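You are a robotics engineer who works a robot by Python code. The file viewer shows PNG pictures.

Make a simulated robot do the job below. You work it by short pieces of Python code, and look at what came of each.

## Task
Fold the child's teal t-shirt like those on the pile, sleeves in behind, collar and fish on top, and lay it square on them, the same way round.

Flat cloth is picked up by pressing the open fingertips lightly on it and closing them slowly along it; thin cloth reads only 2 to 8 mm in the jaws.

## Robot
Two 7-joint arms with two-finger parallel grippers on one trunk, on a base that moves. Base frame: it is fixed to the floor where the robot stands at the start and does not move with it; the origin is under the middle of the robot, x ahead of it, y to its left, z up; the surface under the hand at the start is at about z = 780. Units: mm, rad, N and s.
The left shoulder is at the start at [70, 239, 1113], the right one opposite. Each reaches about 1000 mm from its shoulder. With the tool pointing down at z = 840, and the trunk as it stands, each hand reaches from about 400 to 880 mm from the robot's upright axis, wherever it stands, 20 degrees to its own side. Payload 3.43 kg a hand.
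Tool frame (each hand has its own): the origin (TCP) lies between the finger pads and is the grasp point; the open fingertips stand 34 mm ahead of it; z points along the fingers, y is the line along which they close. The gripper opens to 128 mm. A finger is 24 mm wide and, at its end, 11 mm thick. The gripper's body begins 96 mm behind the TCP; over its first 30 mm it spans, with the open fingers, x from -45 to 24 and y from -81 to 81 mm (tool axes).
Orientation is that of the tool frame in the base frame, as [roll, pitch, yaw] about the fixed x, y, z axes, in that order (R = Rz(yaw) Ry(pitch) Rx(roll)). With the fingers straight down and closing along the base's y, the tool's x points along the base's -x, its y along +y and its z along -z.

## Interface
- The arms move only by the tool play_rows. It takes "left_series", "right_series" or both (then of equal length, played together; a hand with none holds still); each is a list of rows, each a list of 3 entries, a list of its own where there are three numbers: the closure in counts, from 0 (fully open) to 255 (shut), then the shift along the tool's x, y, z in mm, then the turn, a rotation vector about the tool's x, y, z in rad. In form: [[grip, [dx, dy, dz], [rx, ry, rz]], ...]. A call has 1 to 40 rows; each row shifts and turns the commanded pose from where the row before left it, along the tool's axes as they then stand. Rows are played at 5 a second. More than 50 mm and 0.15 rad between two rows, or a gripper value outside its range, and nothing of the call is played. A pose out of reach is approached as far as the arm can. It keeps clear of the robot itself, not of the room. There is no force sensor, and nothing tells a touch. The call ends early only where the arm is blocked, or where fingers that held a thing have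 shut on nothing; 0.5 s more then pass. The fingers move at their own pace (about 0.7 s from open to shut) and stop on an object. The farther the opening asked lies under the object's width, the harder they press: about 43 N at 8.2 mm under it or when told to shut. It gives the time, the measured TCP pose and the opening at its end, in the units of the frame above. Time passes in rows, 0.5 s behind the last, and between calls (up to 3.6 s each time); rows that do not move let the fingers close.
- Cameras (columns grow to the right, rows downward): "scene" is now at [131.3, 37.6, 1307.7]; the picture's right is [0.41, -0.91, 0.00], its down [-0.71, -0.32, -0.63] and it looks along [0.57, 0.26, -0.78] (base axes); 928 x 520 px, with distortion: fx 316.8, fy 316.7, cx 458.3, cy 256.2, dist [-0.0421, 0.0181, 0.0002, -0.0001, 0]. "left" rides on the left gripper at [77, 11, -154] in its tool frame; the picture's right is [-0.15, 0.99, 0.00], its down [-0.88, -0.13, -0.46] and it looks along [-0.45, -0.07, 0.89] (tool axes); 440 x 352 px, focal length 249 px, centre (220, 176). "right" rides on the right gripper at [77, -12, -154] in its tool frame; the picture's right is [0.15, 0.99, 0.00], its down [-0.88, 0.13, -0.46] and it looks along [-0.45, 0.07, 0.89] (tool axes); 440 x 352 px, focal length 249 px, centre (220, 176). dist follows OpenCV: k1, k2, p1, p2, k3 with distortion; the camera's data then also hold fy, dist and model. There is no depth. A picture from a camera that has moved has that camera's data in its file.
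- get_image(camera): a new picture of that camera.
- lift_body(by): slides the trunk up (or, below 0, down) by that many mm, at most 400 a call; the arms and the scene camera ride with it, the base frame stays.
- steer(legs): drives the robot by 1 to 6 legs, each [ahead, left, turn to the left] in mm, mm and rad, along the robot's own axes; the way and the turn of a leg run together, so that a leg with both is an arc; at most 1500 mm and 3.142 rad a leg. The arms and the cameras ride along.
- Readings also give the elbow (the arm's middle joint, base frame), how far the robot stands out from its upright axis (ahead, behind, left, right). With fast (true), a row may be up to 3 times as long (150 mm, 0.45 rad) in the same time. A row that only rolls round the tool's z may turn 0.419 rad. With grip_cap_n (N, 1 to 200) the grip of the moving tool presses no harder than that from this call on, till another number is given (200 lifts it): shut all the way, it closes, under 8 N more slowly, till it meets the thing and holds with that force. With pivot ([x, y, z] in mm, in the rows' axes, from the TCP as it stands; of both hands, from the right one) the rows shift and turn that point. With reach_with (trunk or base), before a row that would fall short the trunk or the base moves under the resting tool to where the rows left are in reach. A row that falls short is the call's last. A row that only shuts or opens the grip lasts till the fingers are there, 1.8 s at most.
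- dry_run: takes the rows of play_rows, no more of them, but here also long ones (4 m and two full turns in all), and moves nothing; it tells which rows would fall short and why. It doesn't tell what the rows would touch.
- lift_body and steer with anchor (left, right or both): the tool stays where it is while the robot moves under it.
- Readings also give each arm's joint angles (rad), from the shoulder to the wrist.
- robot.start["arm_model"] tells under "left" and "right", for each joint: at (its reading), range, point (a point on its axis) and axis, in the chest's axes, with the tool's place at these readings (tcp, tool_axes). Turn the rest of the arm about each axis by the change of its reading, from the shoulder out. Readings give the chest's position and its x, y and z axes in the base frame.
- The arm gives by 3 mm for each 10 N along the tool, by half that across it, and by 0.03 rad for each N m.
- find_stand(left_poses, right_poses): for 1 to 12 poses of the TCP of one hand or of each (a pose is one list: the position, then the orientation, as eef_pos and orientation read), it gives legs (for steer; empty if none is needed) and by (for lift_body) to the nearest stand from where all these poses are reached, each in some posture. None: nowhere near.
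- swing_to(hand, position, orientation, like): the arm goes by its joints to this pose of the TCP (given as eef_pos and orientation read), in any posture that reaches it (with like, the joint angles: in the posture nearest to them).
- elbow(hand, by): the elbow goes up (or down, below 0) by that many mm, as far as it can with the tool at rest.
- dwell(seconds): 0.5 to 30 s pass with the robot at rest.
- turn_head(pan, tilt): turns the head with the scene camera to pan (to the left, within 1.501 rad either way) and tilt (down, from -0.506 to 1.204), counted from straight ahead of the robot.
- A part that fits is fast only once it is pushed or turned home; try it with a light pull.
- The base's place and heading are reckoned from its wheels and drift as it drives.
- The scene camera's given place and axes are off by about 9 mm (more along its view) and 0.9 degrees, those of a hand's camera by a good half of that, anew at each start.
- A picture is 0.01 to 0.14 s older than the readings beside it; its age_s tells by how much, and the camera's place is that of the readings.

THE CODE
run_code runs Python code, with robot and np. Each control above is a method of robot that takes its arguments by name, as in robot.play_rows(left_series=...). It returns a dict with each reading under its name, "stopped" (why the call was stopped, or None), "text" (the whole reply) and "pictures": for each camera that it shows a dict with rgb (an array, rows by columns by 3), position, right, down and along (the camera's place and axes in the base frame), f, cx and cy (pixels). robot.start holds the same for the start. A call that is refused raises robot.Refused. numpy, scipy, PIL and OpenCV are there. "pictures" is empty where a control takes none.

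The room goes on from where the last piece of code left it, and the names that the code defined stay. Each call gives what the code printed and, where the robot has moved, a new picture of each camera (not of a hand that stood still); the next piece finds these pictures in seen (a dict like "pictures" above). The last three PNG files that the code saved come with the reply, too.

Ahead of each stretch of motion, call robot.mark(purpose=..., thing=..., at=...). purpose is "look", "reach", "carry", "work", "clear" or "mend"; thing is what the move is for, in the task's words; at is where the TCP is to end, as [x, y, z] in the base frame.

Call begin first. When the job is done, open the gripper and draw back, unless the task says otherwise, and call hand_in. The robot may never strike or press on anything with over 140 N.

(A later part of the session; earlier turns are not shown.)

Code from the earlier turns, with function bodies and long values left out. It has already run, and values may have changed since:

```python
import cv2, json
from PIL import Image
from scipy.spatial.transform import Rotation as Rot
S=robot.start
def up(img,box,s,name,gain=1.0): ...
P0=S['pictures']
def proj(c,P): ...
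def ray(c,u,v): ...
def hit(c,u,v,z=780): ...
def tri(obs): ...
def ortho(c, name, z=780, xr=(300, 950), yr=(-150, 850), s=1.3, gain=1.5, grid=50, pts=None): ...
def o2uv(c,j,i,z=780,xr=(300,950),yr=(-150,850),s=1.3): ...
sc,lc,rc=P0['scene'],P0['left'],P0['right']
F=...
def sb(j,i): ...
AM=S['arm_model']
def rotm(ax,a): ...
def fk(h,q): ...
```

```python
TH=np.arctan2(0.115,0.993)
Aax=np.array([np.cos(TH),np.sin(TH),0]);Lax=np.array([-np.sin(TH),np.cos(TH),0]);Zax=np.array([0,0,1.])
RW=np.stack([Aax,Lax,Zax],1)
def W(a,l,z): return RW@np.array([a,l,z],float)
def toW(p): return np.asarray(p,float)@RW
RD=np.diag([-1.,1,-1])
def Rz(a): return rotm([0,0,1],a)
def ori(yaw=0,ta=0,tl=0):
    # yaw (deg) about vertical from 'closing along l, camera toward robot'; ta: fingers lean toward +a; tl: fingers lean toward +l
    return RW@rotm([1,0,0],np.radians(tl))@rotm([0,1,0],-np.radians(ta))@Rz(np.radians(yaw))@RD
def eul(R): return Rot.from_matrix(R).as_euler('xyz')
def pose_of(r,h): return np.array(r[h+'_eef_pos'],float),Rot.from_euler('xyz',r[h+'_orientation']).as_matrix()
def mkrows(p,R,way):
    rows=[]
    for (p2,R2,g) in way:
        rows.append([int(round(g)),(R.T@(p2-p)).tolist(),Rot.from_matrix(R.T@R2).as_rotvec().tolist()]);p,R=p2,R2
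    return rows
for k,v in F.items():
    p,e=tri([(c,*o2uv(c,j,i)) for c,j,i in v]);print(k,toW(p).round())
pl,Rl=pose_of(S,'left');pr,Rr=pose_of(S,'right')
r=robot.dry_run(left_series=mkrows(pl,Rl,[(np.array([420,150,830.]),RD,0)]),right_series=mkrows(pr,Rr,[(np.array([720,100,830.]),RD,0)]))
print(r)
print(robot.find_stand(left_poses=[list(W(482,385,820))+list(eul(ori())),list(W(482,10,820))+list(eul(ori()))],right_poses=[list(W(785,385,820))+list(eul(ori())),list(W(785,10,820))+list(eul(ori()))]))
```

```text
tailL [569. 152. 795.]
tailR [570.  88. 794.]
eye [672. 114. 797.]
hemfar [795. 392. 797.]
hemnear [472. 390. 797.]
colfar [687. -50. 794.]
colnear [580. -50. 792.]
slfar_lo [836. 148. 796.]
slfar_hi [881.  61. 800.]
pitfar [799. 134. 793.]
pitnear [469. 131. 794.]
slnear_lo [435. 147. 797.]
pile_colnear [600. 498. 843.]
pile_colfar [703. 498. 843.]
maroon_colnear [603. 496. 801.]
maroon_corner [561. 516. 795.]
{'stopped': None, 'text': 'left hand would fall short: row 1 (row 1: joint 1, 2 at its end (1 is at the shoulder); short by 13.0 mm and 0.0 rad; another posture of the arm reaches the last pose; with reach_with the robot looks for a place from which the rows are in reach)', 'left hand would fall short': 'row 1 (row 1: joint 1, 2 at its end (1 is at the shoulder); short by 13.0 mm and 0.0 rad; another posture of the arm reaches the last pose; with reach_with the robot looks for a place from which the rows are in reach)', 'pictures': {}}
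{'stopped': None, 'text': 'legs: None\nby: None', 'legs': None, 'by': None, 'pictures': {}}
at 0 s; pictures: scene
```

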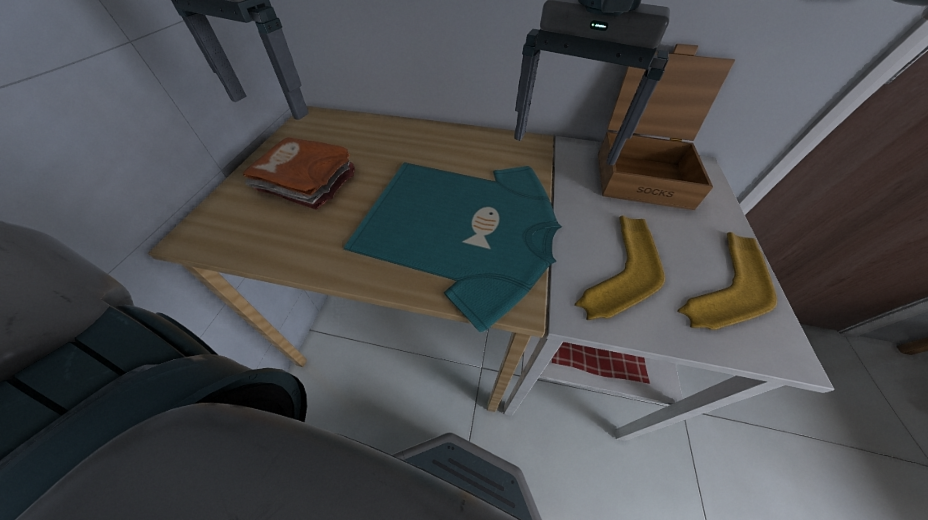

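```python
LIM=np.array(AM['left']['range'])
def ik(h,p,R,q0,elb=None,it=60,wq=0.0):
    q=np.array(q0,float)
    for k in range(it):
        pc,Rc,pts,axs=fk(h,q)
        e=np.r_[(p-pc)/300,Rot.from_matrix(R@Rc.T).as_rotvec()]
        J=np.vstack([np.cross(axs,pc-pts).T/300,axs.T])
        Ji=J.T@np.linalg.inv(J@J.T+1e-4*np.eye(6))
        dq=Ji@e;N=np.eye(7)-Ji@J
        g=np.zeros(7)
        if elb is not None:
            Je=np.zeros((3,7));Je[:,:3]=np.cross(axs[:3],pts[3]-pts[:3]).T/300
            g+=0.5*Je.T@((elb-pts[3])/300)
        g+=np.maximum(0,LIM[:,0]+0.15-q)-np.maximum(0,q-LIM[:,1]+0.15)
        if k<it-8: dq+=N@g
        n=np.abs(dq).max()
        if n>0.3:dq*=0.3/n
        q=np.clip(q+dq,LIM[:,0],LIM[:,1])
        if n<1e-4:break
    pc,Rc,pts,axs=fk(h,q)
    return q,np.linalg.norm(p-pc),np.linalg.norm(Rot.from_matrix(R@Rc.T).as_rotvec())
def chest(st):
    a0,l0,hd,lift=st
    Rc=RW@Rz(np.radians(hd));return W(a0,l0,0)+Rc@np.array([5,3,1113+lift]),Rc
def segd(a,b,c,d):
    t=np.linspace(0,1,12)[:,None];P=a+(b-a)*t;Q=c+(d-c)*t
    return np.sqrt(((P[:,None]-Q[None])**2).sum(-1)).min()
def caps(h,q):
    p,R,pts,_=fk(h,q);T=lambda x,y,z:p+R@np.array([x,y,z])
    return [(pts[1],pts[3],62),(pts[3],pts[5],52),(pts[5],T(0,0,-140),45),(T(-10,-60,-111),T(-10,60,-111),36),(T(77,-35,-160),T(77,35,-160),25),(T(0,0,-96),T(0,0,22),18)]
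def armdist(ql,qr):
    return min(segd(a,b,c,d)-r-s for a,b,r in caps('left',ql) for c,d,s in caps('right',qr))
QN={'right':np.array(AM['right']['at']),'left':np.array([1.2,0.6,-1.3,1.5,-1.0,1.4,-1.0])}
def solve(st,h,p,R,q0=None,up=0.5):
    c,Rc=chest(st);pc=Rc.T@(p-c);Rr_=Rc.T@R;s=1 if h=='left' else -1
    elb=np.array([250,s*(239+500*(1-up)),600*up])
    q,ep,er=ik(h,pc,Rr_,QN[h] if q0 is None else q0,elb)
    return q,ep,er,toW(c+Rc@fk(h,q)[2][3])
def show(st,name,PL,PR,up=(0.5,0.3),q0=(None,None)):
    ql,e1,r1,el=solve(st,'left',W(*PL[:3]),ori(*PL[3:]),q0[0],up[0]);qr,e2,r2,er=solve(st,'right',W(*PR[:3]),ori(*PR[3:]),q0[1],up[1])
    print(f'{name:9s} L err {e1:.0f} {r1:.2f} q {ql.round(2)} elb {el.round()} | R err {e2:.0f} {r2:.2f} q {qr.round(2)} elb {er.round()} | gap {armdist(ql,qr):.0f}')
    return ql,qr
np.set_printoptions(suppress=True,linewidth=200)
for st in [(80,230,15,80),(80,200,25,80),(60,260,20,100)]:
    print(st)
    show(st,'pick',(485,375,820),(782,375,820))
    show(st,'top',(485,420,1270,0,10),(782,420,1270,0,30))
    show(st,'mid',(485,220,1040,0,0),(782,220,1040,0,10))
    show(st,'end',(485,20,820),(782,20,820))
    show(st,'half0',(570,20,820,0,20),(700,20,820))
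    show(st,'half1',(570,430,830,0,20),(700,430,830))
    show(st,'pile',(590,690,1080,0,20),(720,690,1080))
```

```text
(80, 230, 15, 80)
pick      L err 0 0.00 q [ 1.87  0.1  -2.37  2.13 -1.71  0.77 -1.44] elb [ 482.  608. 1301.] | R err 0 0.00 q [ 1.59  0.13 -2.07  1.1  -1.31  1.14 -1.97] elb [ 632.  102. 1188.] | gap 150
top       L err 0 0.00 q [ 2.54  0.49 -1.85  2.   -0.87  1.38 -2.05] elb [ 264.  706. 1514.] | R err 0 0.00 q [ 2.14  0.1  -1.74  1.21 -1.52  1.56 -1.81] elb [ 566.  101. 1420.] | gap 90
mid       L err 0 0.00 q [ 2.25 -0.08 -1.96  1.97 -1.    0.97 -1.67] elb [ 429.  504. 1452.] | R err 0 0.00 q [ 2.    0.54 -2.04  1.64 -1.38  1.28 -1.87] elb [ 602.  -81. 1340.] | gap 123
end       L err 83 0.14 q [ 1.6  -0.4  -1.98  1.45 -1.48  1.14 -1.43] elb [ 507.  391. 1195.] | R err 0 0.00 q [ 1.84  0.77 -2.43  1.58 -1.34  0.92 -2.23] elb [ 590. -174. 1255.] | gap 91
half0     L err 90 0.14 q [ 1.55 -0.4  -1.99  1.43 -1.89  1.23 -1.31] elb [ 506.  391. 1175.] | R err 0 0.00 q [ 1.89  0.87 -2.46  1.88 -1.55  0.91 -1.97] elb [ 567. -212. 1262.] | gap -7
half1     L err 0 0.00 q [ 1.88  0.22 -2.43  2.15 -2.22  0.82 -1.2 ] elb [ 463.  656. 1302.] | R err 0 0.00 q [ 1.62  0.07 -2.04  1.29 -1.38  1.14 -1.71] elb [ 625.  129. 1201.] | gap 35
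pile      L err 0 0.00 q [ 2.46  0.8  -2.54  1.97 -1.31  0.87 -2.51] elb [ 221.  819. 1422.] | R err 167 0.23 q [ 1.78 -0.3  -1.68  0.33 -1.28  1.66 -2.01] elb [ 547.  272. 1275.] | gap 113
(80, 200, 25, 80)
pick      L err 0 0.00 q [ 1.86  0.01 -2.32  2.02 -1.6   0.78 -1.67] elb [ 429.  606. 1297.] | R err 0 0.00 q [ 1.64  0.31 -2.13  1.25 -1.32  1.09 -1.85] elb [ 667.   93. 1204.] | gap 150
top       L err 0 0.00 q [ 2.5   0.38 -1.85  1.89 -0.86  1.34 -2.22] elb [ 217.  670. 1518.] | R err 0 0.00 q [ 2.14  0.26 -1.76  1.32 -1.55  1.62 -1.72] elb [ 603.   92. 1418.] | gap 99
mid       L err 0 0.00 q [ 2.25 -0.17 -1.93  1.9  -0.97  0.98 -1.82] elb [ 386.  494. 1448.] | R err 0 0.00 q [ 2.09  0.71 -2.14  1.76 -1.39  1.27 -1.77] elb [ 632.  -91. 1349.] | gap 123
end       L err 124 0.21 q [ 1.54 -0.4  -1.94  1.46 -1.55  1.21 -1.51] elb [ 472.  432. 1173.] | R err 0 0.00 q [ 1.91  0.99 -2.49  1.72 -1.45  0.93 -2.11] elb [ 615. -198. 1253.] | gap 81
half0     L err 136 0.20 q [ 1.48 -0.4  -1.94  1.43 -1.96  1.27 -1.41] elb [ 470.  431. 1150.] | R err 0 0.00 q [ 1.97  1.09 -2.52  2.   -1.65  0.96 -1.86] elb [ 592. -234. 1252.] | gap 3
half1     L err 0 0.00 q [ 1.87  0.11 -2.38  2.02 -2.12  0.74 -1.4 ] elb [ 409.  647. 1298.] | R err 0 0.00 q [ 1.65  0.23 -2.08  1.4  -1.39  1.1  -1.6 ] elb [ 659.  128. 1212.] | gap 35
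pile      L err 0 0.00 q [ 2.34  0.58 -2.47  1.78 -1.14  0.79 -2.72] elb [ 207.  765. 1433.] | R err 87 0.11 q [ 1.77 -0.28 -1.71  0.33 -1.28  1.67 -1.99] elb [ 539.  317. 1271.] | gap 50
(60, 260, 20, 100)
pick      L err 0 0.00 q [ 1.81 -0.05 -2.32  1.96 -1.61  0.78 -1.56] elb [ 454.  611. 1296.] | R err 0 0.00 q [ 1.6   0.29 -2.13  1.19 -1.31  1.08 -1.97] elb [ 635.  111. 1208.] | gap 150
top       L err 0 0.00 q [ 2.48  0.32 -1.84  1.91 -0.88  1.3  -2.07] elb [ 254.  697. 1539.] | R err 0 0.00 q [ 2.13  0.29 -1.78  1.37 -1.55  1.55 -1.77] elb [ 577.   96. 1431.] | gap 96
mid       L err 0 0.00 q [ 2.21 -0.24 -1.95  1.8  -0.98  0.98 -1.76] elb [ 405.  500. 1448.] | R err 0 0.00 q [ 2.05  0.69 -2.16  1.7  -1.4   1.22 -1.9 ] elb [ 591.  -71. 1359.] | gap 107
end       L err 162 0.25 q [ 1.44 -0.4  -1.93  1.27 -1.59  1.26 -1.55] elb [ 466.  455. 1154.] | R err 0 0.00 q [ 1.83  0.92 -2.47  1.55 -1.35  0.9  -2.31] elb [ 577. -156. 1260.] | gap 76
half0     L err 177 0.24 q [ 1.38 -0.4  -1.93  1.24 -2.    1.3  -1.47] elb [ 463.  454. 1133.] | R err 0 0.00 q [ 1.9   1.04 -2.51  1.85 -1.58  0.91 -2.06] elb [ 548. -199. 1264.] | gap 16
half1     L err 0 0.00 q [ 1.82  0.06 -2.37  1.98 -2.14  0.79 -1.29] elb [ 440.  656. 1298.] | R err 0 0.00 q [ 1.62  0.23 -2.1   1.39 -1.41  1.08 -1.69] elb [ 631.  137. 1220.] | gap 35
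pile      L err 0 0.00 q [ 2.34  0.59 -2.47  1.89 -1.28  0.77 -2.48] elb [ 233.  814. 1452.] | R err 83 0.11 q [ 1.75 -0.29 -1.72  0.33 -1.29  1.65 -2.06] elb [ 527.  340. 1280.] | gap 58
at 0 s; pictures: none, as the robot has not moved
```

```python
def wall_d(pW): # distance of a point (shirt frame) from left wall
    return (828+(pW[0]-349)*0.11-pW[1])
def score(st,poses,up=(0.5,0.3)):
    out=[]
    for PL,PR in poses:
        ql,e1,r1,el=solve(st,'left',W(*PL[:3]),ori(*PL[3:]),None,up[0]);qr,e2,r2,er=solve(st,'right',W(*PR[:3]),ori(*PR[3:]),None,up[1])
        m=min((ql-LIM[:,0])[[0,1,2,4,5,6]].min(),(LIM[:,1]-ql).min(),(qr-LIM[:,0])[[0,1,2,4,5,6]].min(),(LIM[:,1]-qr).min(),ql[3]-0.3,qr[3]-0.3)
        out.append((round(max(e1,e2)),round(m,2),round(armdist(ql,qr)),round(wall_d(el))))
    return out
poses=[((486,370,820),(781,370,820)),((486,440,1250,0,15,35),(781,440,1250,0,20,35)),((486,230,1030,0,0,20),(781,230,1030,0,0,20)),((486,30,822,0,0,0),(781,30,822,0,0,0))]
for a0 in (50,90):
  for l0 in (180,220,260):
    for hd in (-5,3,10):
      print((a0,l0,hd),score((a0,l0,hd,40),poses))
```

```text
(50, 180, -5) [(134, np.float64(0.01), 160, 234), (7, np.float64(0.0), 88, 194), (0, np.float64(0.38), 80, 401), (0, np.float64(0.24), 84, 566)]
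(50, 180, 3) [(22, np.float64(0.03), 91, 238), (0, np.float64(0.13), 116, 199), (0, np.float64(0.47), 106, 397), (0, np.float64(0.11), 103, 549)]
(50, 180, 10) [(0, np.float64(0.13), 115, 241), (0, np.float64(0.16), 127, 204), (0, np.float64(0.36), 123, 396), (0, np.float64(0.01), 104, 534)]
(50, 220, -5) [(57, np.float64(0.0), 98, 242), (0, np.float64(0.1), 95, 192), (0, np.float64(0.46), 76, 399), (0, np.float64(0.16), 77, 557)]
(50, 220, 3) [(0, np.float64(0.11), 89, 242), (0, np.float64(0.13), 119, 196), (0, np.float64(0.39), 101, 394), (0, np.float64(0.04), 90, 537)]
(50, 220, 10) [(0, np.float64(0.18), 129, 238), (0, np.float64(0.15), 127, 200), (0, np.float64(0.27), 112, 393), (25, np.float64(0.0), 108, 500)]
(50, 260, -5) [(116, np.float64(-0.27), 85, 249), (0, np.float64(0.1), 99, 191), (0, np.float64(0.43), 70, 395), (0, np.float64(0.09), 67, 543)]
(50, 260, 3) [(0, np.float64(0.16), 109, 244), (0, np.float64(0.13), 120, 194), (0, np.float64(0.3), 93, 391), (12, np.float64(0.0), 85, 514)]
(50, 260, 10) [(0, np.float64(0.23), 136, 234), (0, np.float64(0.15), 127, 198), (0, np.float64(0.19), 96, 389), (64, np.float64(0.0), 97, 460)]
(90, 180, -5) [(204, np.float64(-0.27), 166, 239), (0, np.float64(0.07), 117, 190), (0, np.float64(0.32), 111, 411), (0, np.float64(0.21), 107, 582)]
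(90, 180, 3) [(0, np.float64(0.08), 123, 241), (0, np.float64(0.11), 127, 194), (0, np.float64(0.42), 131, 404), (0, np.float64(0.09), 109, 562)]
(90, 180, 10) [(0, np.float64(0.13), 148, 242), (0, np.float64(0.14), 127, 198), (0, np.float64(0.36), 136, 401), (0, np.float64(0.0), 104, 544)]
(90, 220, -5) [(23, np.float64(0.0), 111, 252), (0, np.float64(0.08), 120, 190), (0, np.float64(0.4), 107, 409), (0, np.float64(0.13), 94, 571)]
(90, 220, 3) [(0, np.float64(0.12), 136, 249), (0, np.float64(0.12), 127, 193), (0, np.float64(0.38), 119, 402), (0, np.float64(0.03), 96, 548)]
(90, 220, 10) [(0, np.float64(0.18), 148, 243), (0, np.float64(0.14), 127, 196), (0, np.float64(0.27), 117, 398), (28, np.float64(0.0), 108, 505)]
(90, 260, -5) [(0, np.float64(0.09), 114, 264), (0, np.float64(0.09), 121, 192), (0, np.float64(0.42), 99, 406), (0, np.float64(0.07), 82, 555)]
(90, 260, 3) [(0, np.float64(0.17), 143, 254), (0, np.float64(0.12), 127, 193), (0, np.float64(0.3), 102, 398), (18, np.float64(0.0), 93, 519)]
(90, 260, 10) [(0, np.float64(0.24), 148, 240), (0, np.float64(0.14), 127, 195), (0, np.float64(0.19), 93, 394), (65, np.float64(0.0), 95, 465)]
at 0 s; pictures: none, as the robot has not moved
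```

```python
st1=(75,220,3,40)
c0=np.array(S['chest position']);Rc0=np.array(S['chest axes']).T
# left pre-pose in robot frame
pL=np.array([440,260,1020.]);RL=Rz(np.radians(-3))@RD
q,e,r_=ik('left',pL-c0,RL,[1.9,0.4,-2.0,2.0,1.5,-1.0,1.2],np.array([300,430,300.]))
print(q.round(2),e,r_,(fk('left',q)[2][3]+c0).round())
qa=np.array(AM['left']['at'])
for t in np.linspace(0,1,11):
    qq=qa+(q-qa)*t;p,R,pts,_=fk('left',qq)
    print(round(t,1),(p+c0).round(),R[:,2].round(2),'elb',(pts[3]+c0).round(),'wall',round(wall_d(toW(pts[3]+c0))),round(wall_d(toW(p+c0))),'gap',round(armdist(qq,QN['right'])))
qL1=q
print(W(*st1[:2],0),TH+np.radians(3))
```

```text
[ 2.62  0.73 -2.5   2.25  2.13 -1.11  0.97] 0.006511617948266015 1.7061519711557493e-05 [ 256.  509. 1391.]
0.0 [ 459.  526. 1104.] [ 0.01  0.   -1.  ] elb [ 133.  616. 1311.] wall 215 376 gap 293
0.1 [ 429.  548. 1066.] [ 0.06 -0.13 -0.99] elb [  85.  643. 1262.] wall 179 348 gap 340
0.2 [ 420.  534. 1021.] [ 0.09 -0.29 -0.95] elb [  68.  660. 1202.] wall 158 360 gap 352
0.3 [431. 488. 983.] [ 0.1  -0.43 -0.9 ] elb [  82.  668. 1146.] wall 153 407 gap 331
0.4 [451. 422. 963.] [ 0.07 -0.54 -0.84] elb [ 122.  666. 1106.] wall 164 477 gap 283
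0.5 [466. 347. 961.] [ 0.01 -0.59 -0.81] elb [ 177.  655. 1094.] wall 187 554 gap 219
0.6 [471. 279. 969.] [-0.06 -0.58 -0.82] elb [ 234.  636. 1112.] wall 218 621 gap 155
0.7 [465. 230. 978.] [-0.11 -0.5  -0.86] elb [ 281.  611. 1159.] wall 253 668 gap 109
0.8 [454. 209. 987.] [-0.12 -0.36 -0.93] elb [ 304.  581. 1229.] wall 288 686 gap 92
0.9 [446. 220. 998.] [-0.07 -0.19 -0.98] elb [ 297.  546. 1311.] wall 320 674 gap 93
1.0 [ 440.  260. 1020.] [-0.  0. -1.] elb [ 256.  509. 1391.] wall 347 633 gap 98
[ 49.19286025 227.16747677   0.        ] 0.16765692403287094
at 0 s; pictures: none, as the robot has not moved
```

```python
LAST=S
def rep(r):
    global LAST
    if 'left_eef_pos' in r: LAST=r
    print('stopped',r.get('stopped'),'t',r.get('t'))
    for h in('left','right'):
        print(h,'W',toW(r[h+'_eef_pos']).round(1),'w',r[h+'_gripper_width'],'q',np.round(r[h+'_joint angles'],2),'elb',toW(r[h+'_elbow']).round(),'wall',round(wall_d(toW(r[h+'_elbow']))))
    print('base',r['robot x, y, heading'],'chest',r['chest position'],r['stands out'])
robot.mark(purpose='reach',thing='hem of the teal t-shirt',at=W(486,370,815).tolist())
r=robot.swing_to(hand='left',position=pL.tolist(),orientation=eul(RL).tolist(),like=[2.2,0.55,-2.4,2.25,1.6,-0.9,1.2]);rep(r)
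r=robot.steer(legs=[[69,223,0.168]]);rep(r);print(r['text'])
r=robot.turn_head(pan=0.0,tilt=0.9);rep(r)
```

```text
stopped None t 8.7
left W [ 466.6  206.6 1020.1] w 128.0 q [ 2.54  0.8  -2.35  2.26  2.08 -1.22  1.05] elb [ 324.  498. 1359.] wall 327
right W [ 582.5   -4.3 1084. ] w 128.0 q [ 1.94  0.11 -1.54  1.43 -1.22  1.69 -1.8 ] elb [ 436. -308. 1270.] wall 1146
base [-1.0, -0.7, -0.001] chest [4.3, 1.4, 1112.5] [630.0, 300.0, 620.0, 320.0]
stopped stopped in leg 1: the robot was blocked (the scanner: something stands in the base's way); the commanded pose is now the measured one t 14.4
left W [ 491.9  366.3 1020. ] w 128.0 q [ 2.54  0.81 -2.35  2.26  2.08 -1.22  1.05] elb [ 325.  644. 1359.] wall 182
right W [ 625.9  166.2 1084. ] w 128.0 q [ 1.94  0.11 -1.54  1.43 -1.22  1.69 -1.8 ] elb [ 507. -149. 1270.] wall 995
base [33.1, 123.8, 0.092] chest [35.3, 125.6, 1112.3] [630.0, 300.0, 620.0, 320.0]
t: 14.4
left_eef_pos: [446.5, 420.5, 1020.0]
left_orientation: [-3.14, -0.002, -3.108]
left_gripper_width: 128.0
left_joint angles: [2.545, 0.806, -2.351, 2.262, 2.079, -1.218, 1.051]
left_elbow: [249.0, 677.0, 1359.0]
right_eef_pos: [602.6, 237.1, 1084.0]
right_orientation: [-3.14, -0.002, -3.054]
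right_gripper_width: 128.0
right_joint angles: [1.944, 0.113, -1.539, 1.428, -1.215, 1.693, -1.799]
right_elbow: [521.0, -90.0, 1270.0]
trunk travel left (down, up): [-593.0, 347.0]
robot x, y, heading: [33.1, 123.8, 0.092]
stands out: [630.0, 300.0, 620.0, 320.0]
chest position: [35.3, 125.6, 1112.3]
chest axes: [[0.9961, 0.0877, -0.0039], [-0.0877, 0.9961, -0.0014], [0.0037, 0.0017, 1.0]]
head pan, tilt: [0.428, 0.888]
stopped in leg 1: the robot was blocked (the scanner: something stands in the base's way); the commanded pose is now the measured one
stopped None t 15.7
left W [ 491.9  366.4 1020. ] w 128.0 q [ 2.54  0.81 -2.35  2.26  2.08 -1.22  1.05] elb [ 325.  644. 1359.] wall 182
right W [ 625.9  166.2 1084. ] w 128.0 q [ 1.94  0.11 -1.54  1.43 -1.22  1.69 -1.8 ] elb [ 507. -149. 1270.] wall 995
base [33.0, 123.8, 0.092] chest [35.3, 125.6, 1112.3] [630.0, 300.0, 620.0, 320.0]
at 16 s; pictures: scene, right, left
```

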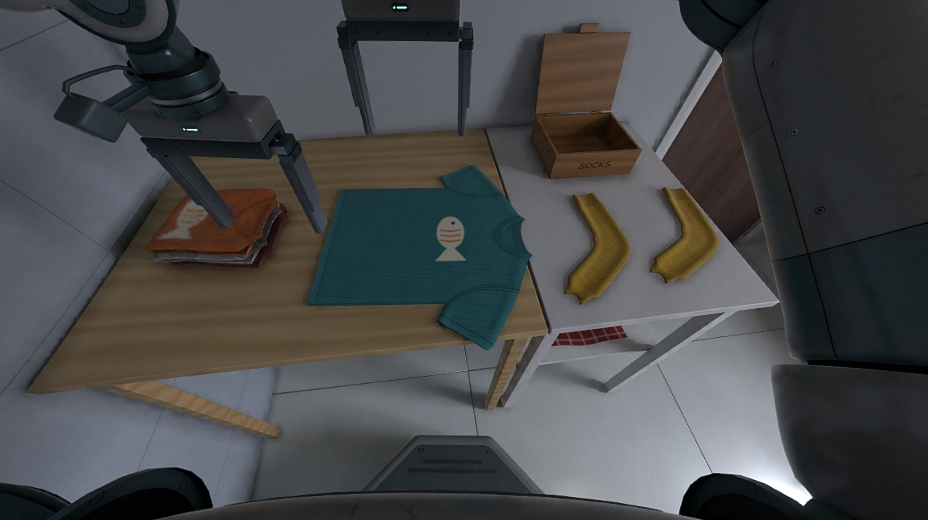

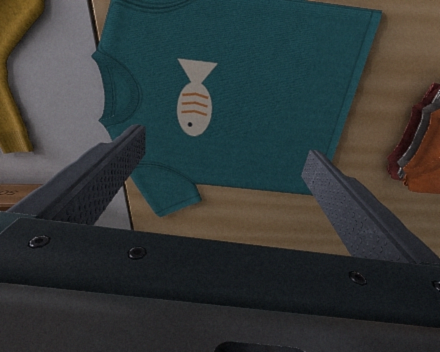

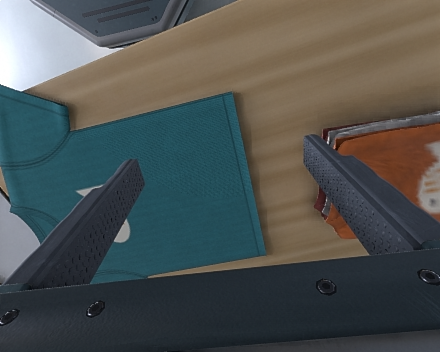

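```python
P1=dict(seen)
robot.mark(purpose='look',thing='floor to the left of the base',at=LAST['left_eef_pos'])
r=robot.turn_head(pan=1.5,tilt=0.95);rep(r)
c=robot.get_image(camera='scene')['pictures']['scene'];Pleft=c
print({k:v for k,v in c.items() if k!='rgb'})
up(c['rgb'],(0,0,928,520),1.5,'a.png',1.8)
```

```text
stopped None t 17.7
left W [ 491.9  366.3 1020. ] w 128.0 q [ 2.54  0.81 -2.35  2.26  2.08 -1.22  1.05] elb [ 325.  644. 1359.] wall 182
right W [ 625.9  166.2 1084. ] w 128.0 q [ 1.94  0.11 -1.54  1.43 -1.22  1.69 -1.8 ] elb [ 507. -149. 1270.] wall 995
base [33.1, 123.8, 0.092] chest [35.3, 125.7, 1112.3] [630.0, 300.0, 620.0, 320.0]
{'position': array([  84.5,  210.6, 1302.5]), 'right': array([ 0.9999,  0.0156, -0.0038]), 'down': array([ 0.0105, -0.8133, -0.5817]), 'along': array([-0.0121,  0.5816, -0.8134]), 'f': 316.8, 'cx': 458.3, 'cy': 256.2, 'fy': 316.7, 'dist': array([-0.0421,  0.0181,  0.0002, -0.0001,  0.    ]), 'model': 'radial', 'age_s': 0.05}
at 18 s; pictures: scene, a.png
```

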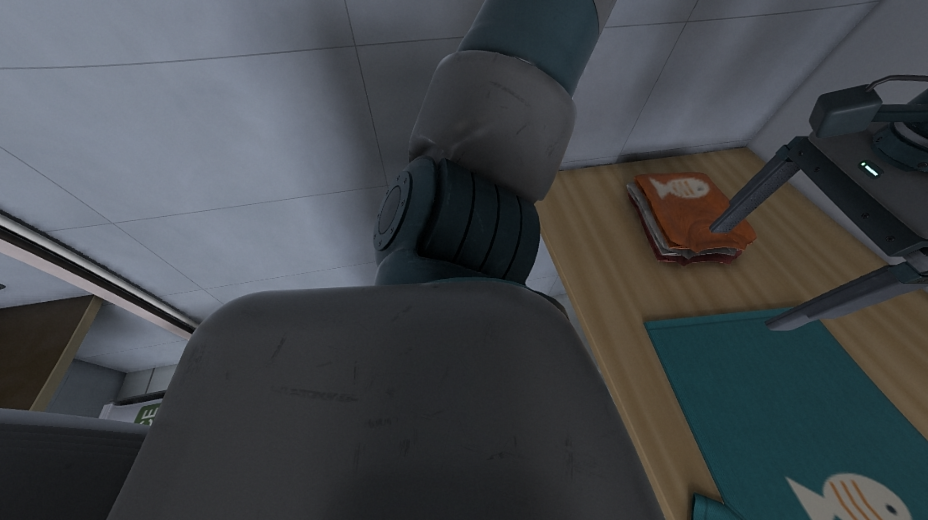

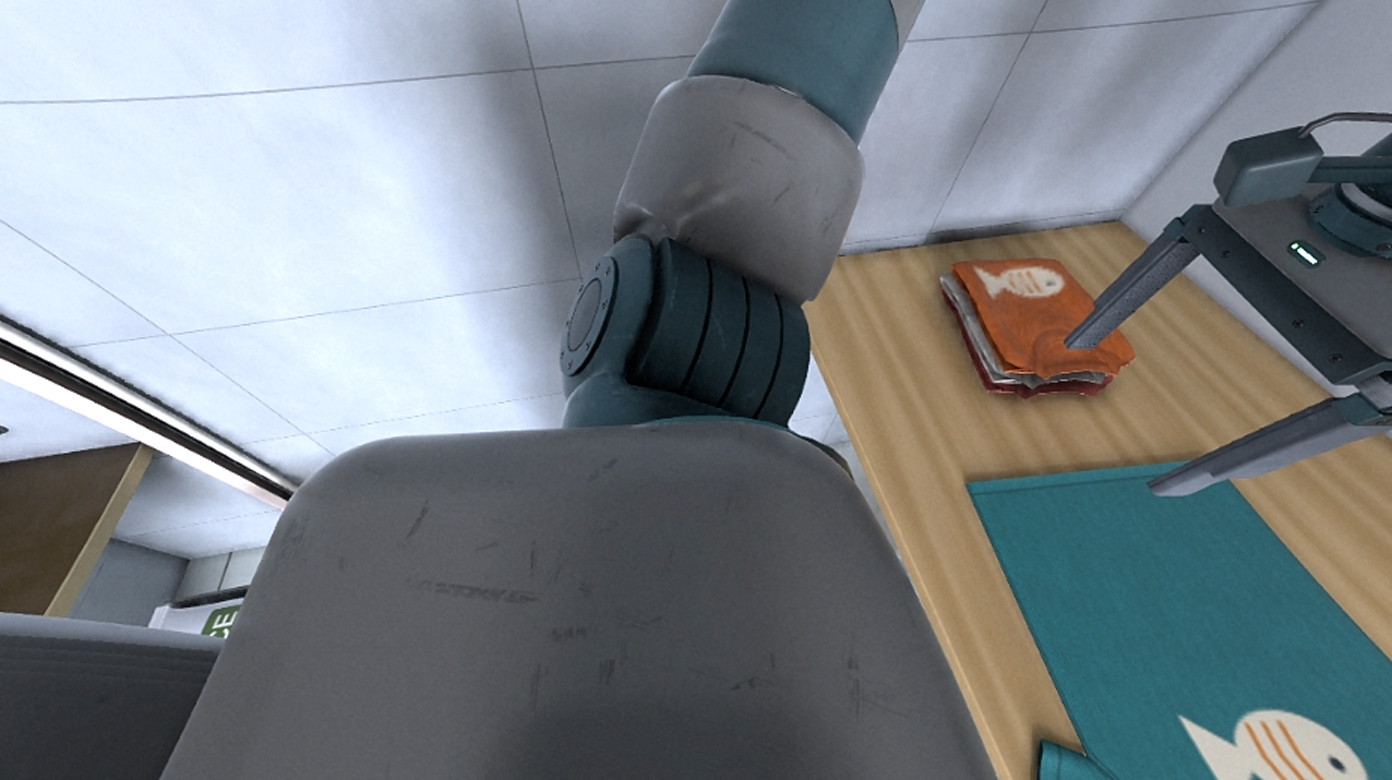

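```python
def fs(PLs,PRs):
    kw={}
    if PLs: kw['left_poses']=[list(W(*p[:3]))+list(eul(ori(*p[3:]))) for p in PLs]
    if PRs: kw['right_poses']=[list(W(*p[:3]))+list(eul(ori(*p[3:]))) for p in PRs]
    r=robot.find_stand(**kw);return r['legs'],r['by']
print('pick',fs([(486,370,820)],[(781,370,820)]))
print('pile',fs([(590,690,1080,0,20,30),(590,515,890,0,20,20)],[(720,690,1080,0,0,30),(720,515,890,0,0,20)]))
print('pileR',fs(None,[(720,690,890)]))
def sc2(st,poses):
    return [tuple(float(x) for x in o) for o in score(st,poses)]
for hd in (0,8,15,22,30):
    print(hd,sc2((47,119,hd,0),poses))
ortho(P1['scene'],'a.png',z=0,xr=(-100,900),yr=(-400,1000),s=0.9,grid=100)
```

```text
pick ([[225.0, 150.0, 0.0]], 200.0)
pile ([[225.0, 150.0, 0.0], [0.0, 0.0, 0.524]], 300.0)
pileR ([[300.0, 225.0, 0.0], [0.0, 0.0, 0.524]], 0.0)
0 [(149.0, 0.0, 181.0, 223.0), (63.0, 0.03, 129.0, 211.0), (0.0, 0.36, 90.0, 389.0), (0.0, 0.3, 103.0, 557.0)]
8 [(52.0, 0.03, 126.0, 236.0), (0.0, 0.12, 99.0, 218.0), (0.0, 0.52, 117.0, 390.0), (0.0, 0.17, 117.0, 547.0)]
15 [(0.0, 0.1, 103.0, 246.0), (0.0, 0.15, 127.0, 227.0), (0.0, 0.43, 133.0, 394.0), (0.0, 0.07, 114.0, 535.0)]
22 [(0.0, 0.21, 143.0, 249.0), (0.0, 0.2, 127.0, 241.0), (0.0, 0.32, 144.0, 400.0), (12.0, 0.0, 114.0, 514.0)]
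30 [(0.0, 0.29, 148.0, 253.0), (0.0, 0.27, 127.0, 260.0), (0.0, 0.19, 145.0, 410.0), (66.0, 0.0, 109.0, 457.0)]
at 18 s; pictures: scene, a.png
```

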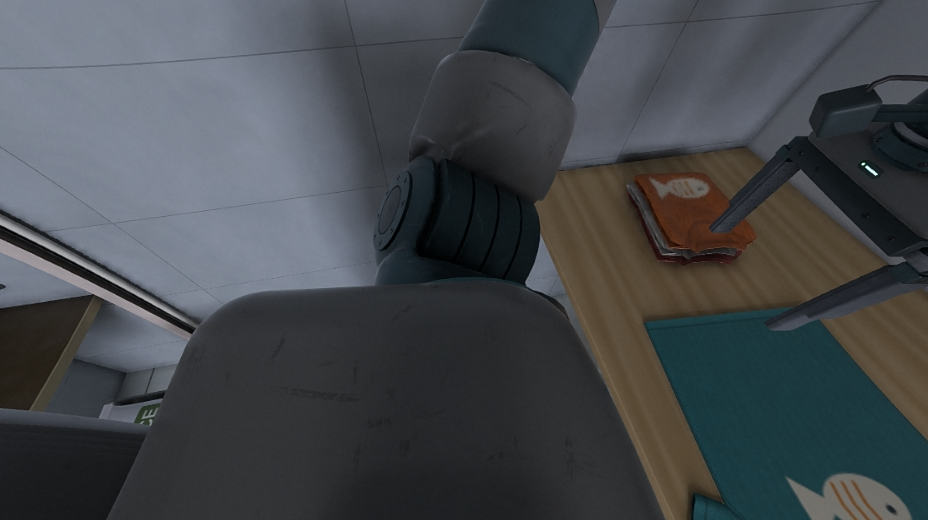

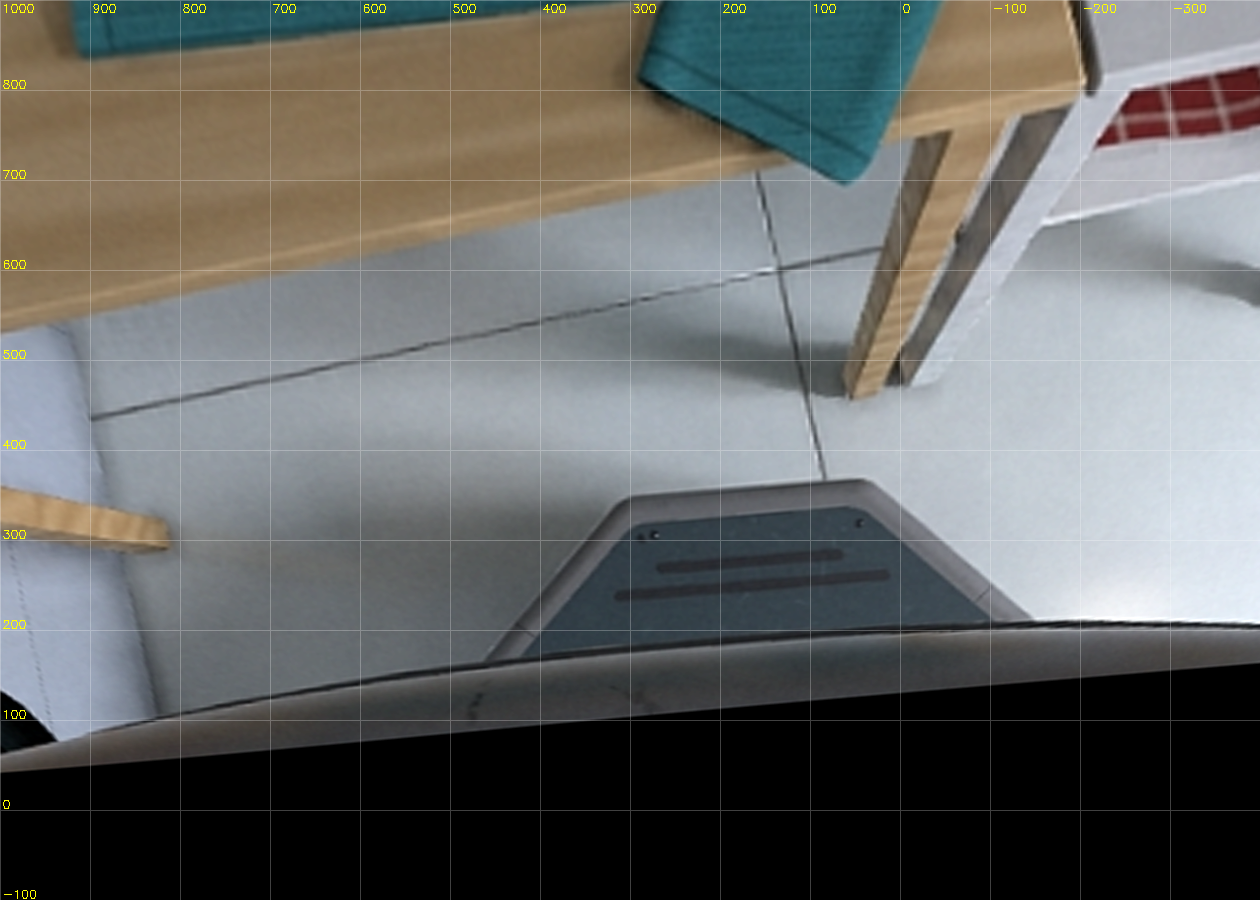

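```python
X0={k:tri([(c,*o2uv(c,j,i)) for c,j,i in v])[0] for k,v in F.items()}
views={'s0':('scene',P0['scene'],0),'l0':('left',P0['left'],0),'r0':('right',P0['right'],0),'s1':('scene',P1['scene'],1),'l1':('left',P1['left'],1),'r1':('right',P1['right'],1),'s2':('scene',Pleft,1)}
keys=['tailL','tailR','eye','hemfar','hemnear','colfar','colnear','slfar_lo','pitfar','pitnear','slnear_lo']
def sheet(views,X,keys,name,half=12,s=5):
    rows=[]
    for vn,(cam,c,st) in views.items():
        row=[]
        for k in keys:
            u,v=proj(c,X[k]);u0,v0=int(round(u)),int(round(v))
            im=cv2.copyMakeBorder(c['rgb'],300,300,300,300,cv2.BORDER_CONSTANT)
            if not(-200<u0<c['rgb'].shape[1]+200 and -200<v0<c['rgb'].shape[0]+200): t=np.zeros((2*half+1,2*half+1,3),np.uint8)
            else: t=im[300+v0-half:300+v0+half+1,300+u0-half:300+u0+half+1]
            t=cv2.resize(np.clip(t*1.9,0,255).astype(np.uint8),None,fx=s,fy=s,interpolation=cv2.INTER_CUBIC)
            if (vn,k) in OBS:
                a,b=OBS[(vn,k)];cv2.circle(t,(int((a-u0+half+.5)*s),int((b-v0+half+.5)*s)),2,(255,0,0),-1)
            cv2.putText(t,vn+' '+k,(1,10),0,0.35,(255,255,0),1);t[-1]=0;t[:,-1]=0
            row.append(t)
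        rows.append(np.hstack(row))
    Image.fromarray(np.vstack(rows)).save(name)
OBS={}
def auto(views,X,keys):
  for vn,(cam,c,st) in views.items():
    rgb=c['rgb'].astype(np.float32);g=cv2.GaussianBlur(rgb[...,0],(0,0),0.7);H,Wd=g.shape
    for k in keys:
        u,v=proj(c,X[k])
        if not(8<u<Wd-8 and 8<v<H-8):continue
        u0,v0=int(round(u)),int(round(v))
        if k=='eye':
            w=g[v0-4:v0+5,u0-4:u0+5];bl=cv2.GaussianBlur(g,(0,0),2.5)[v0-4:v0+5,u0-4:u0+5]-w
            i,j=np.unravel_index(bl.argmax(),bl.shape);m=np.clip(bl-bl.max()*0.4,0,None);yy,xx=np.mgrid[:9,:9];m*=((yy-i)**2+(xx-j)**2<7)
            OBS[(vn,k)]=((m*xx).sum()/m.sum()+u0-4,(m*yy).sum()/m.sum()+v0-4)
        else:
            p=np.array([[[u,v]]],np.float32)
            cv2.cornerSubPix(g,p,(6,6),(-1,-1),(3,40,0.01));OBS[(vn,k)]=tuple(p[0,0])
auto(views,X0,keys)
sheet(views,X0,keys,'a.png')
```

```text
at 18 s; pictures: a.png
```

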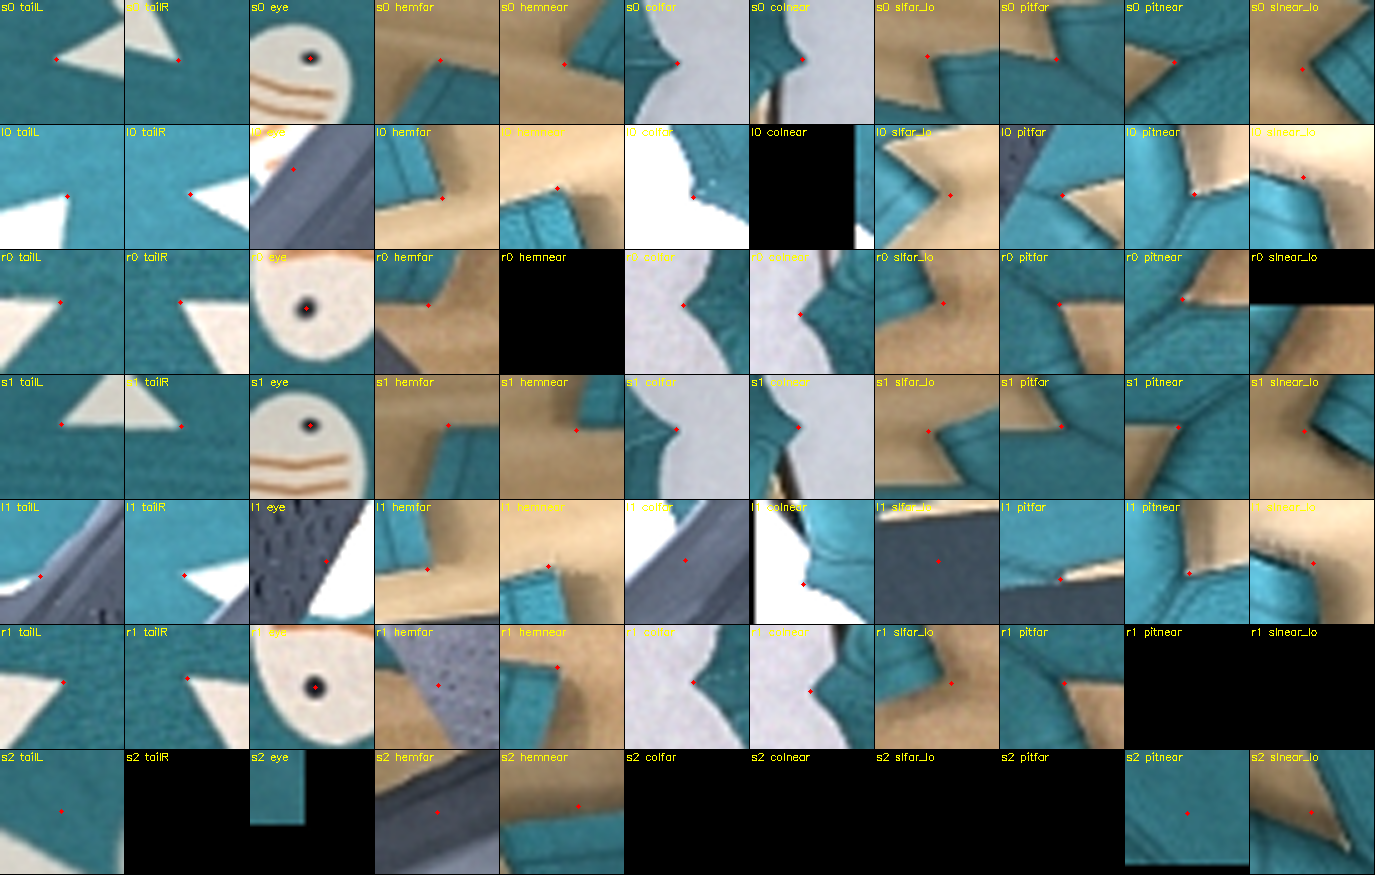

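```python
from scipy.optimize import least_squares
def refine(c,u,v,mode='chroma',w=5):
    rgb=c['rgb'].astype(np.float32)
    g=(rgb[...,0]+3)/(rgb.sum(-1)+9)*600 if mode=='chroma' else rgb[...,0]
    g=cv2.GaussianBlur(g.astype(np.float32),(0,0),0.7);p=np.array([[[u,v]]],np.float32)
    cv2.cornerSubPix(g,p,(w,w),(-1,-1),(3,40,0.01));return tuple(p[0,0])
for k in [('l0','eye'),('l1','eye'),('l1','tailL'),('l1','colfar'),('l1','slfar_lo'),('l1','pitfar'),('r1','hemfar')]+[('s2',k) for k in keys]+[(v,'slnear_lo') for v in views]: OBS.pop(k,None)
for (vn,k),(u,v) in list(OBS.items()):
    if k.startswith(('hem','sl','pit')): OBS[(vn,k)]=refine(views[vn][1],u,v)
OBS[('s2','hemnear')]=refine(Pleft,644,322);OBS[('s2','tailL')]=refine(Pleft,785,477,'r');OBS[('s2','pitnear')]=refine(Pleft,719,503)
keys=[k for k in keys if k!='slnear_lo']
CAL={k:np.zeros(6) for k in('scene','left','right')}
def corr(c,cam,cal=None,odo=None):
    x=(CAL[cam] if cal is None else cal);R=np.stack([c['right'],c['down'],c['along']],1)
    U,_,Vt=np.linalg.svd(R);R=U@Vt
    p=c['position']+R@x[3:];R=R@Rot.from_rotvec(x[:3]).as_matrix()
    if odo is not None: Rq=Rz(odo[2]);p=Rq@p+[odo[0],odo[1],0];R=Rq@R
    d=dict(c);d.update(position=p,right=R[:,0],down=R[:,1],along=R[:,2]);return d
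def ba(views,OBS,keys,X,nst,ref,extra=None):
    cams=['scene','left','right']
    x0=np.r_[np.concatenate([CAL[c] for c in cams]),np.zeros(3*nst),np.concatenate([X[k] for k in keys])]
    def res(x):
        cal={c:x[6*i:6*i+6] for i,c in enumerate(cams)};od=x[18:18+3*nst].reshape(-1,3);P=dict(zip(keys,x[18+3*nst:].reshape(-1,3)))
        cc={vn:corr(c,cam,cal[cam],od[st]) for vn,(cam,c,st) in views.items()}
        r=[(proj(cc[vn],P[k])-uv)/0.5 for (vn,k),uv in OBS.items() if k in P]
        r+=[cal['scene']/[.009,.009,.009,4,4,7],cal['left']/[.005,.005,.005,2.5,2.5,4],cal['right']/[.005,.005,.005,2.5,2.5,4]]
        for i in range(nst): r.append(od[i]/([.01,.01,1e-5] if i==ref else [4,4,.008]))
        if extra: r+=extra(cal,P)
        return np.concatenate(r)
    s=least_squares(res,x0,loss='soft_l1',f_scale=1.5,x_scale='jac');x=s.x
    for i,c in enumerate(cams): CAL[c]=x[6*i:6*i+6]
    P=dict(zip(keys,x[18+3*nst:].reshape(-1,3)))
    print('rms',np.sqrt((s.fun**2).mean()),{c:np.r_[np.degrees(CAL[c][:3]),CAL[c][3:]].round(2) for c in cams},x[18:18+3*nst].round(4))
    return P,s
X1,s=ba(views,OBS,keys,X0,2,1)
for k in keys: print(k,toW(X1[k]).round(1))
print([(k,(s.fun[2*i:2*i+2]*.5).round(1)) for i,k in enumerate([k for k in OBS if k[1] in keys]) if np.abs(s.fun[2*i:2*i+2]).max()>2])
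```

```text
rms 0.521586433338423 {'scene': array([ -0.71,   0.2 ,  -0.82,   6.16,  -3.13, -14.2 ]), 'left': array([ 0.03, -0.04, -0.2 ,  0.8 , -3.11,  2.99]), 'right': array([-0.28, -0.36, -0.22, -2.65,  3.91,  1.57])} [ 0.4132 -0.2171 -0.0007 -0.      0.      0.    ]
tailL [574.8 147.2 785. ]
tailR [575.4  81.3 785.2]
eye [682.8 108.7 785.8]
hemfar [801.6 391.2 785.9]
hemnear [472.9 388.1 783.4]
colfar [696.5 -59.5 784. ]
colnear [588.5 -60.  785.9]
slfar_lo [844.2 143.9 788.4]
pitfar [808.3 127.8 784.4]
pitnear [473.1 125.1 782.8]
[]
at 18 s; pictures: none, as the robot has not moved
```

```python
def cam(name,pics=None):
    c=(pics or seen)[name];return corr(c,name)
def now(name):
    return corr(robot.get_image(camera=name)['pictures'][name],name)
def orthoW(c,name,z=785,ar=(350,950),lr=(-100,800),s=1.4,gain=1.6,grid=50,pts=None):
    d=dict(c)
    for k in('position','right','down','along'): d[k]=toW(c[k])
    return ortho(d,name,z,ar,lr,s,gain,grid,pts)
def hitW(c,u,v,z=785): return toW(hit(c,u,v,z))
cs0,cl0,cs1,cl1,cr1,cs2=[corr(c,n) for c,n in[(P0['scene'],'scene'),(P0['left'],'left'),(P1['scene'],'scene'),(P1['left'],'left'),(P1['right'],'right'),(Pleft,'scene')]]
o=[orthoW(c,None,z=838,ar=(520,800),lr=(460,760),s=2.2,grid=20) for c in(cl0,cs1,cs2,cl1)]
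Image.fromarray(np.vstack([np.hstack(o[:2]),np.hstack(o[2:])])).save('a.png')
orthoW(cs1,'b.png',ar=(300,1100),lr=(-150,900),s=1.3)
```

```text
at 18 s; pictures: a.png, b.png
```

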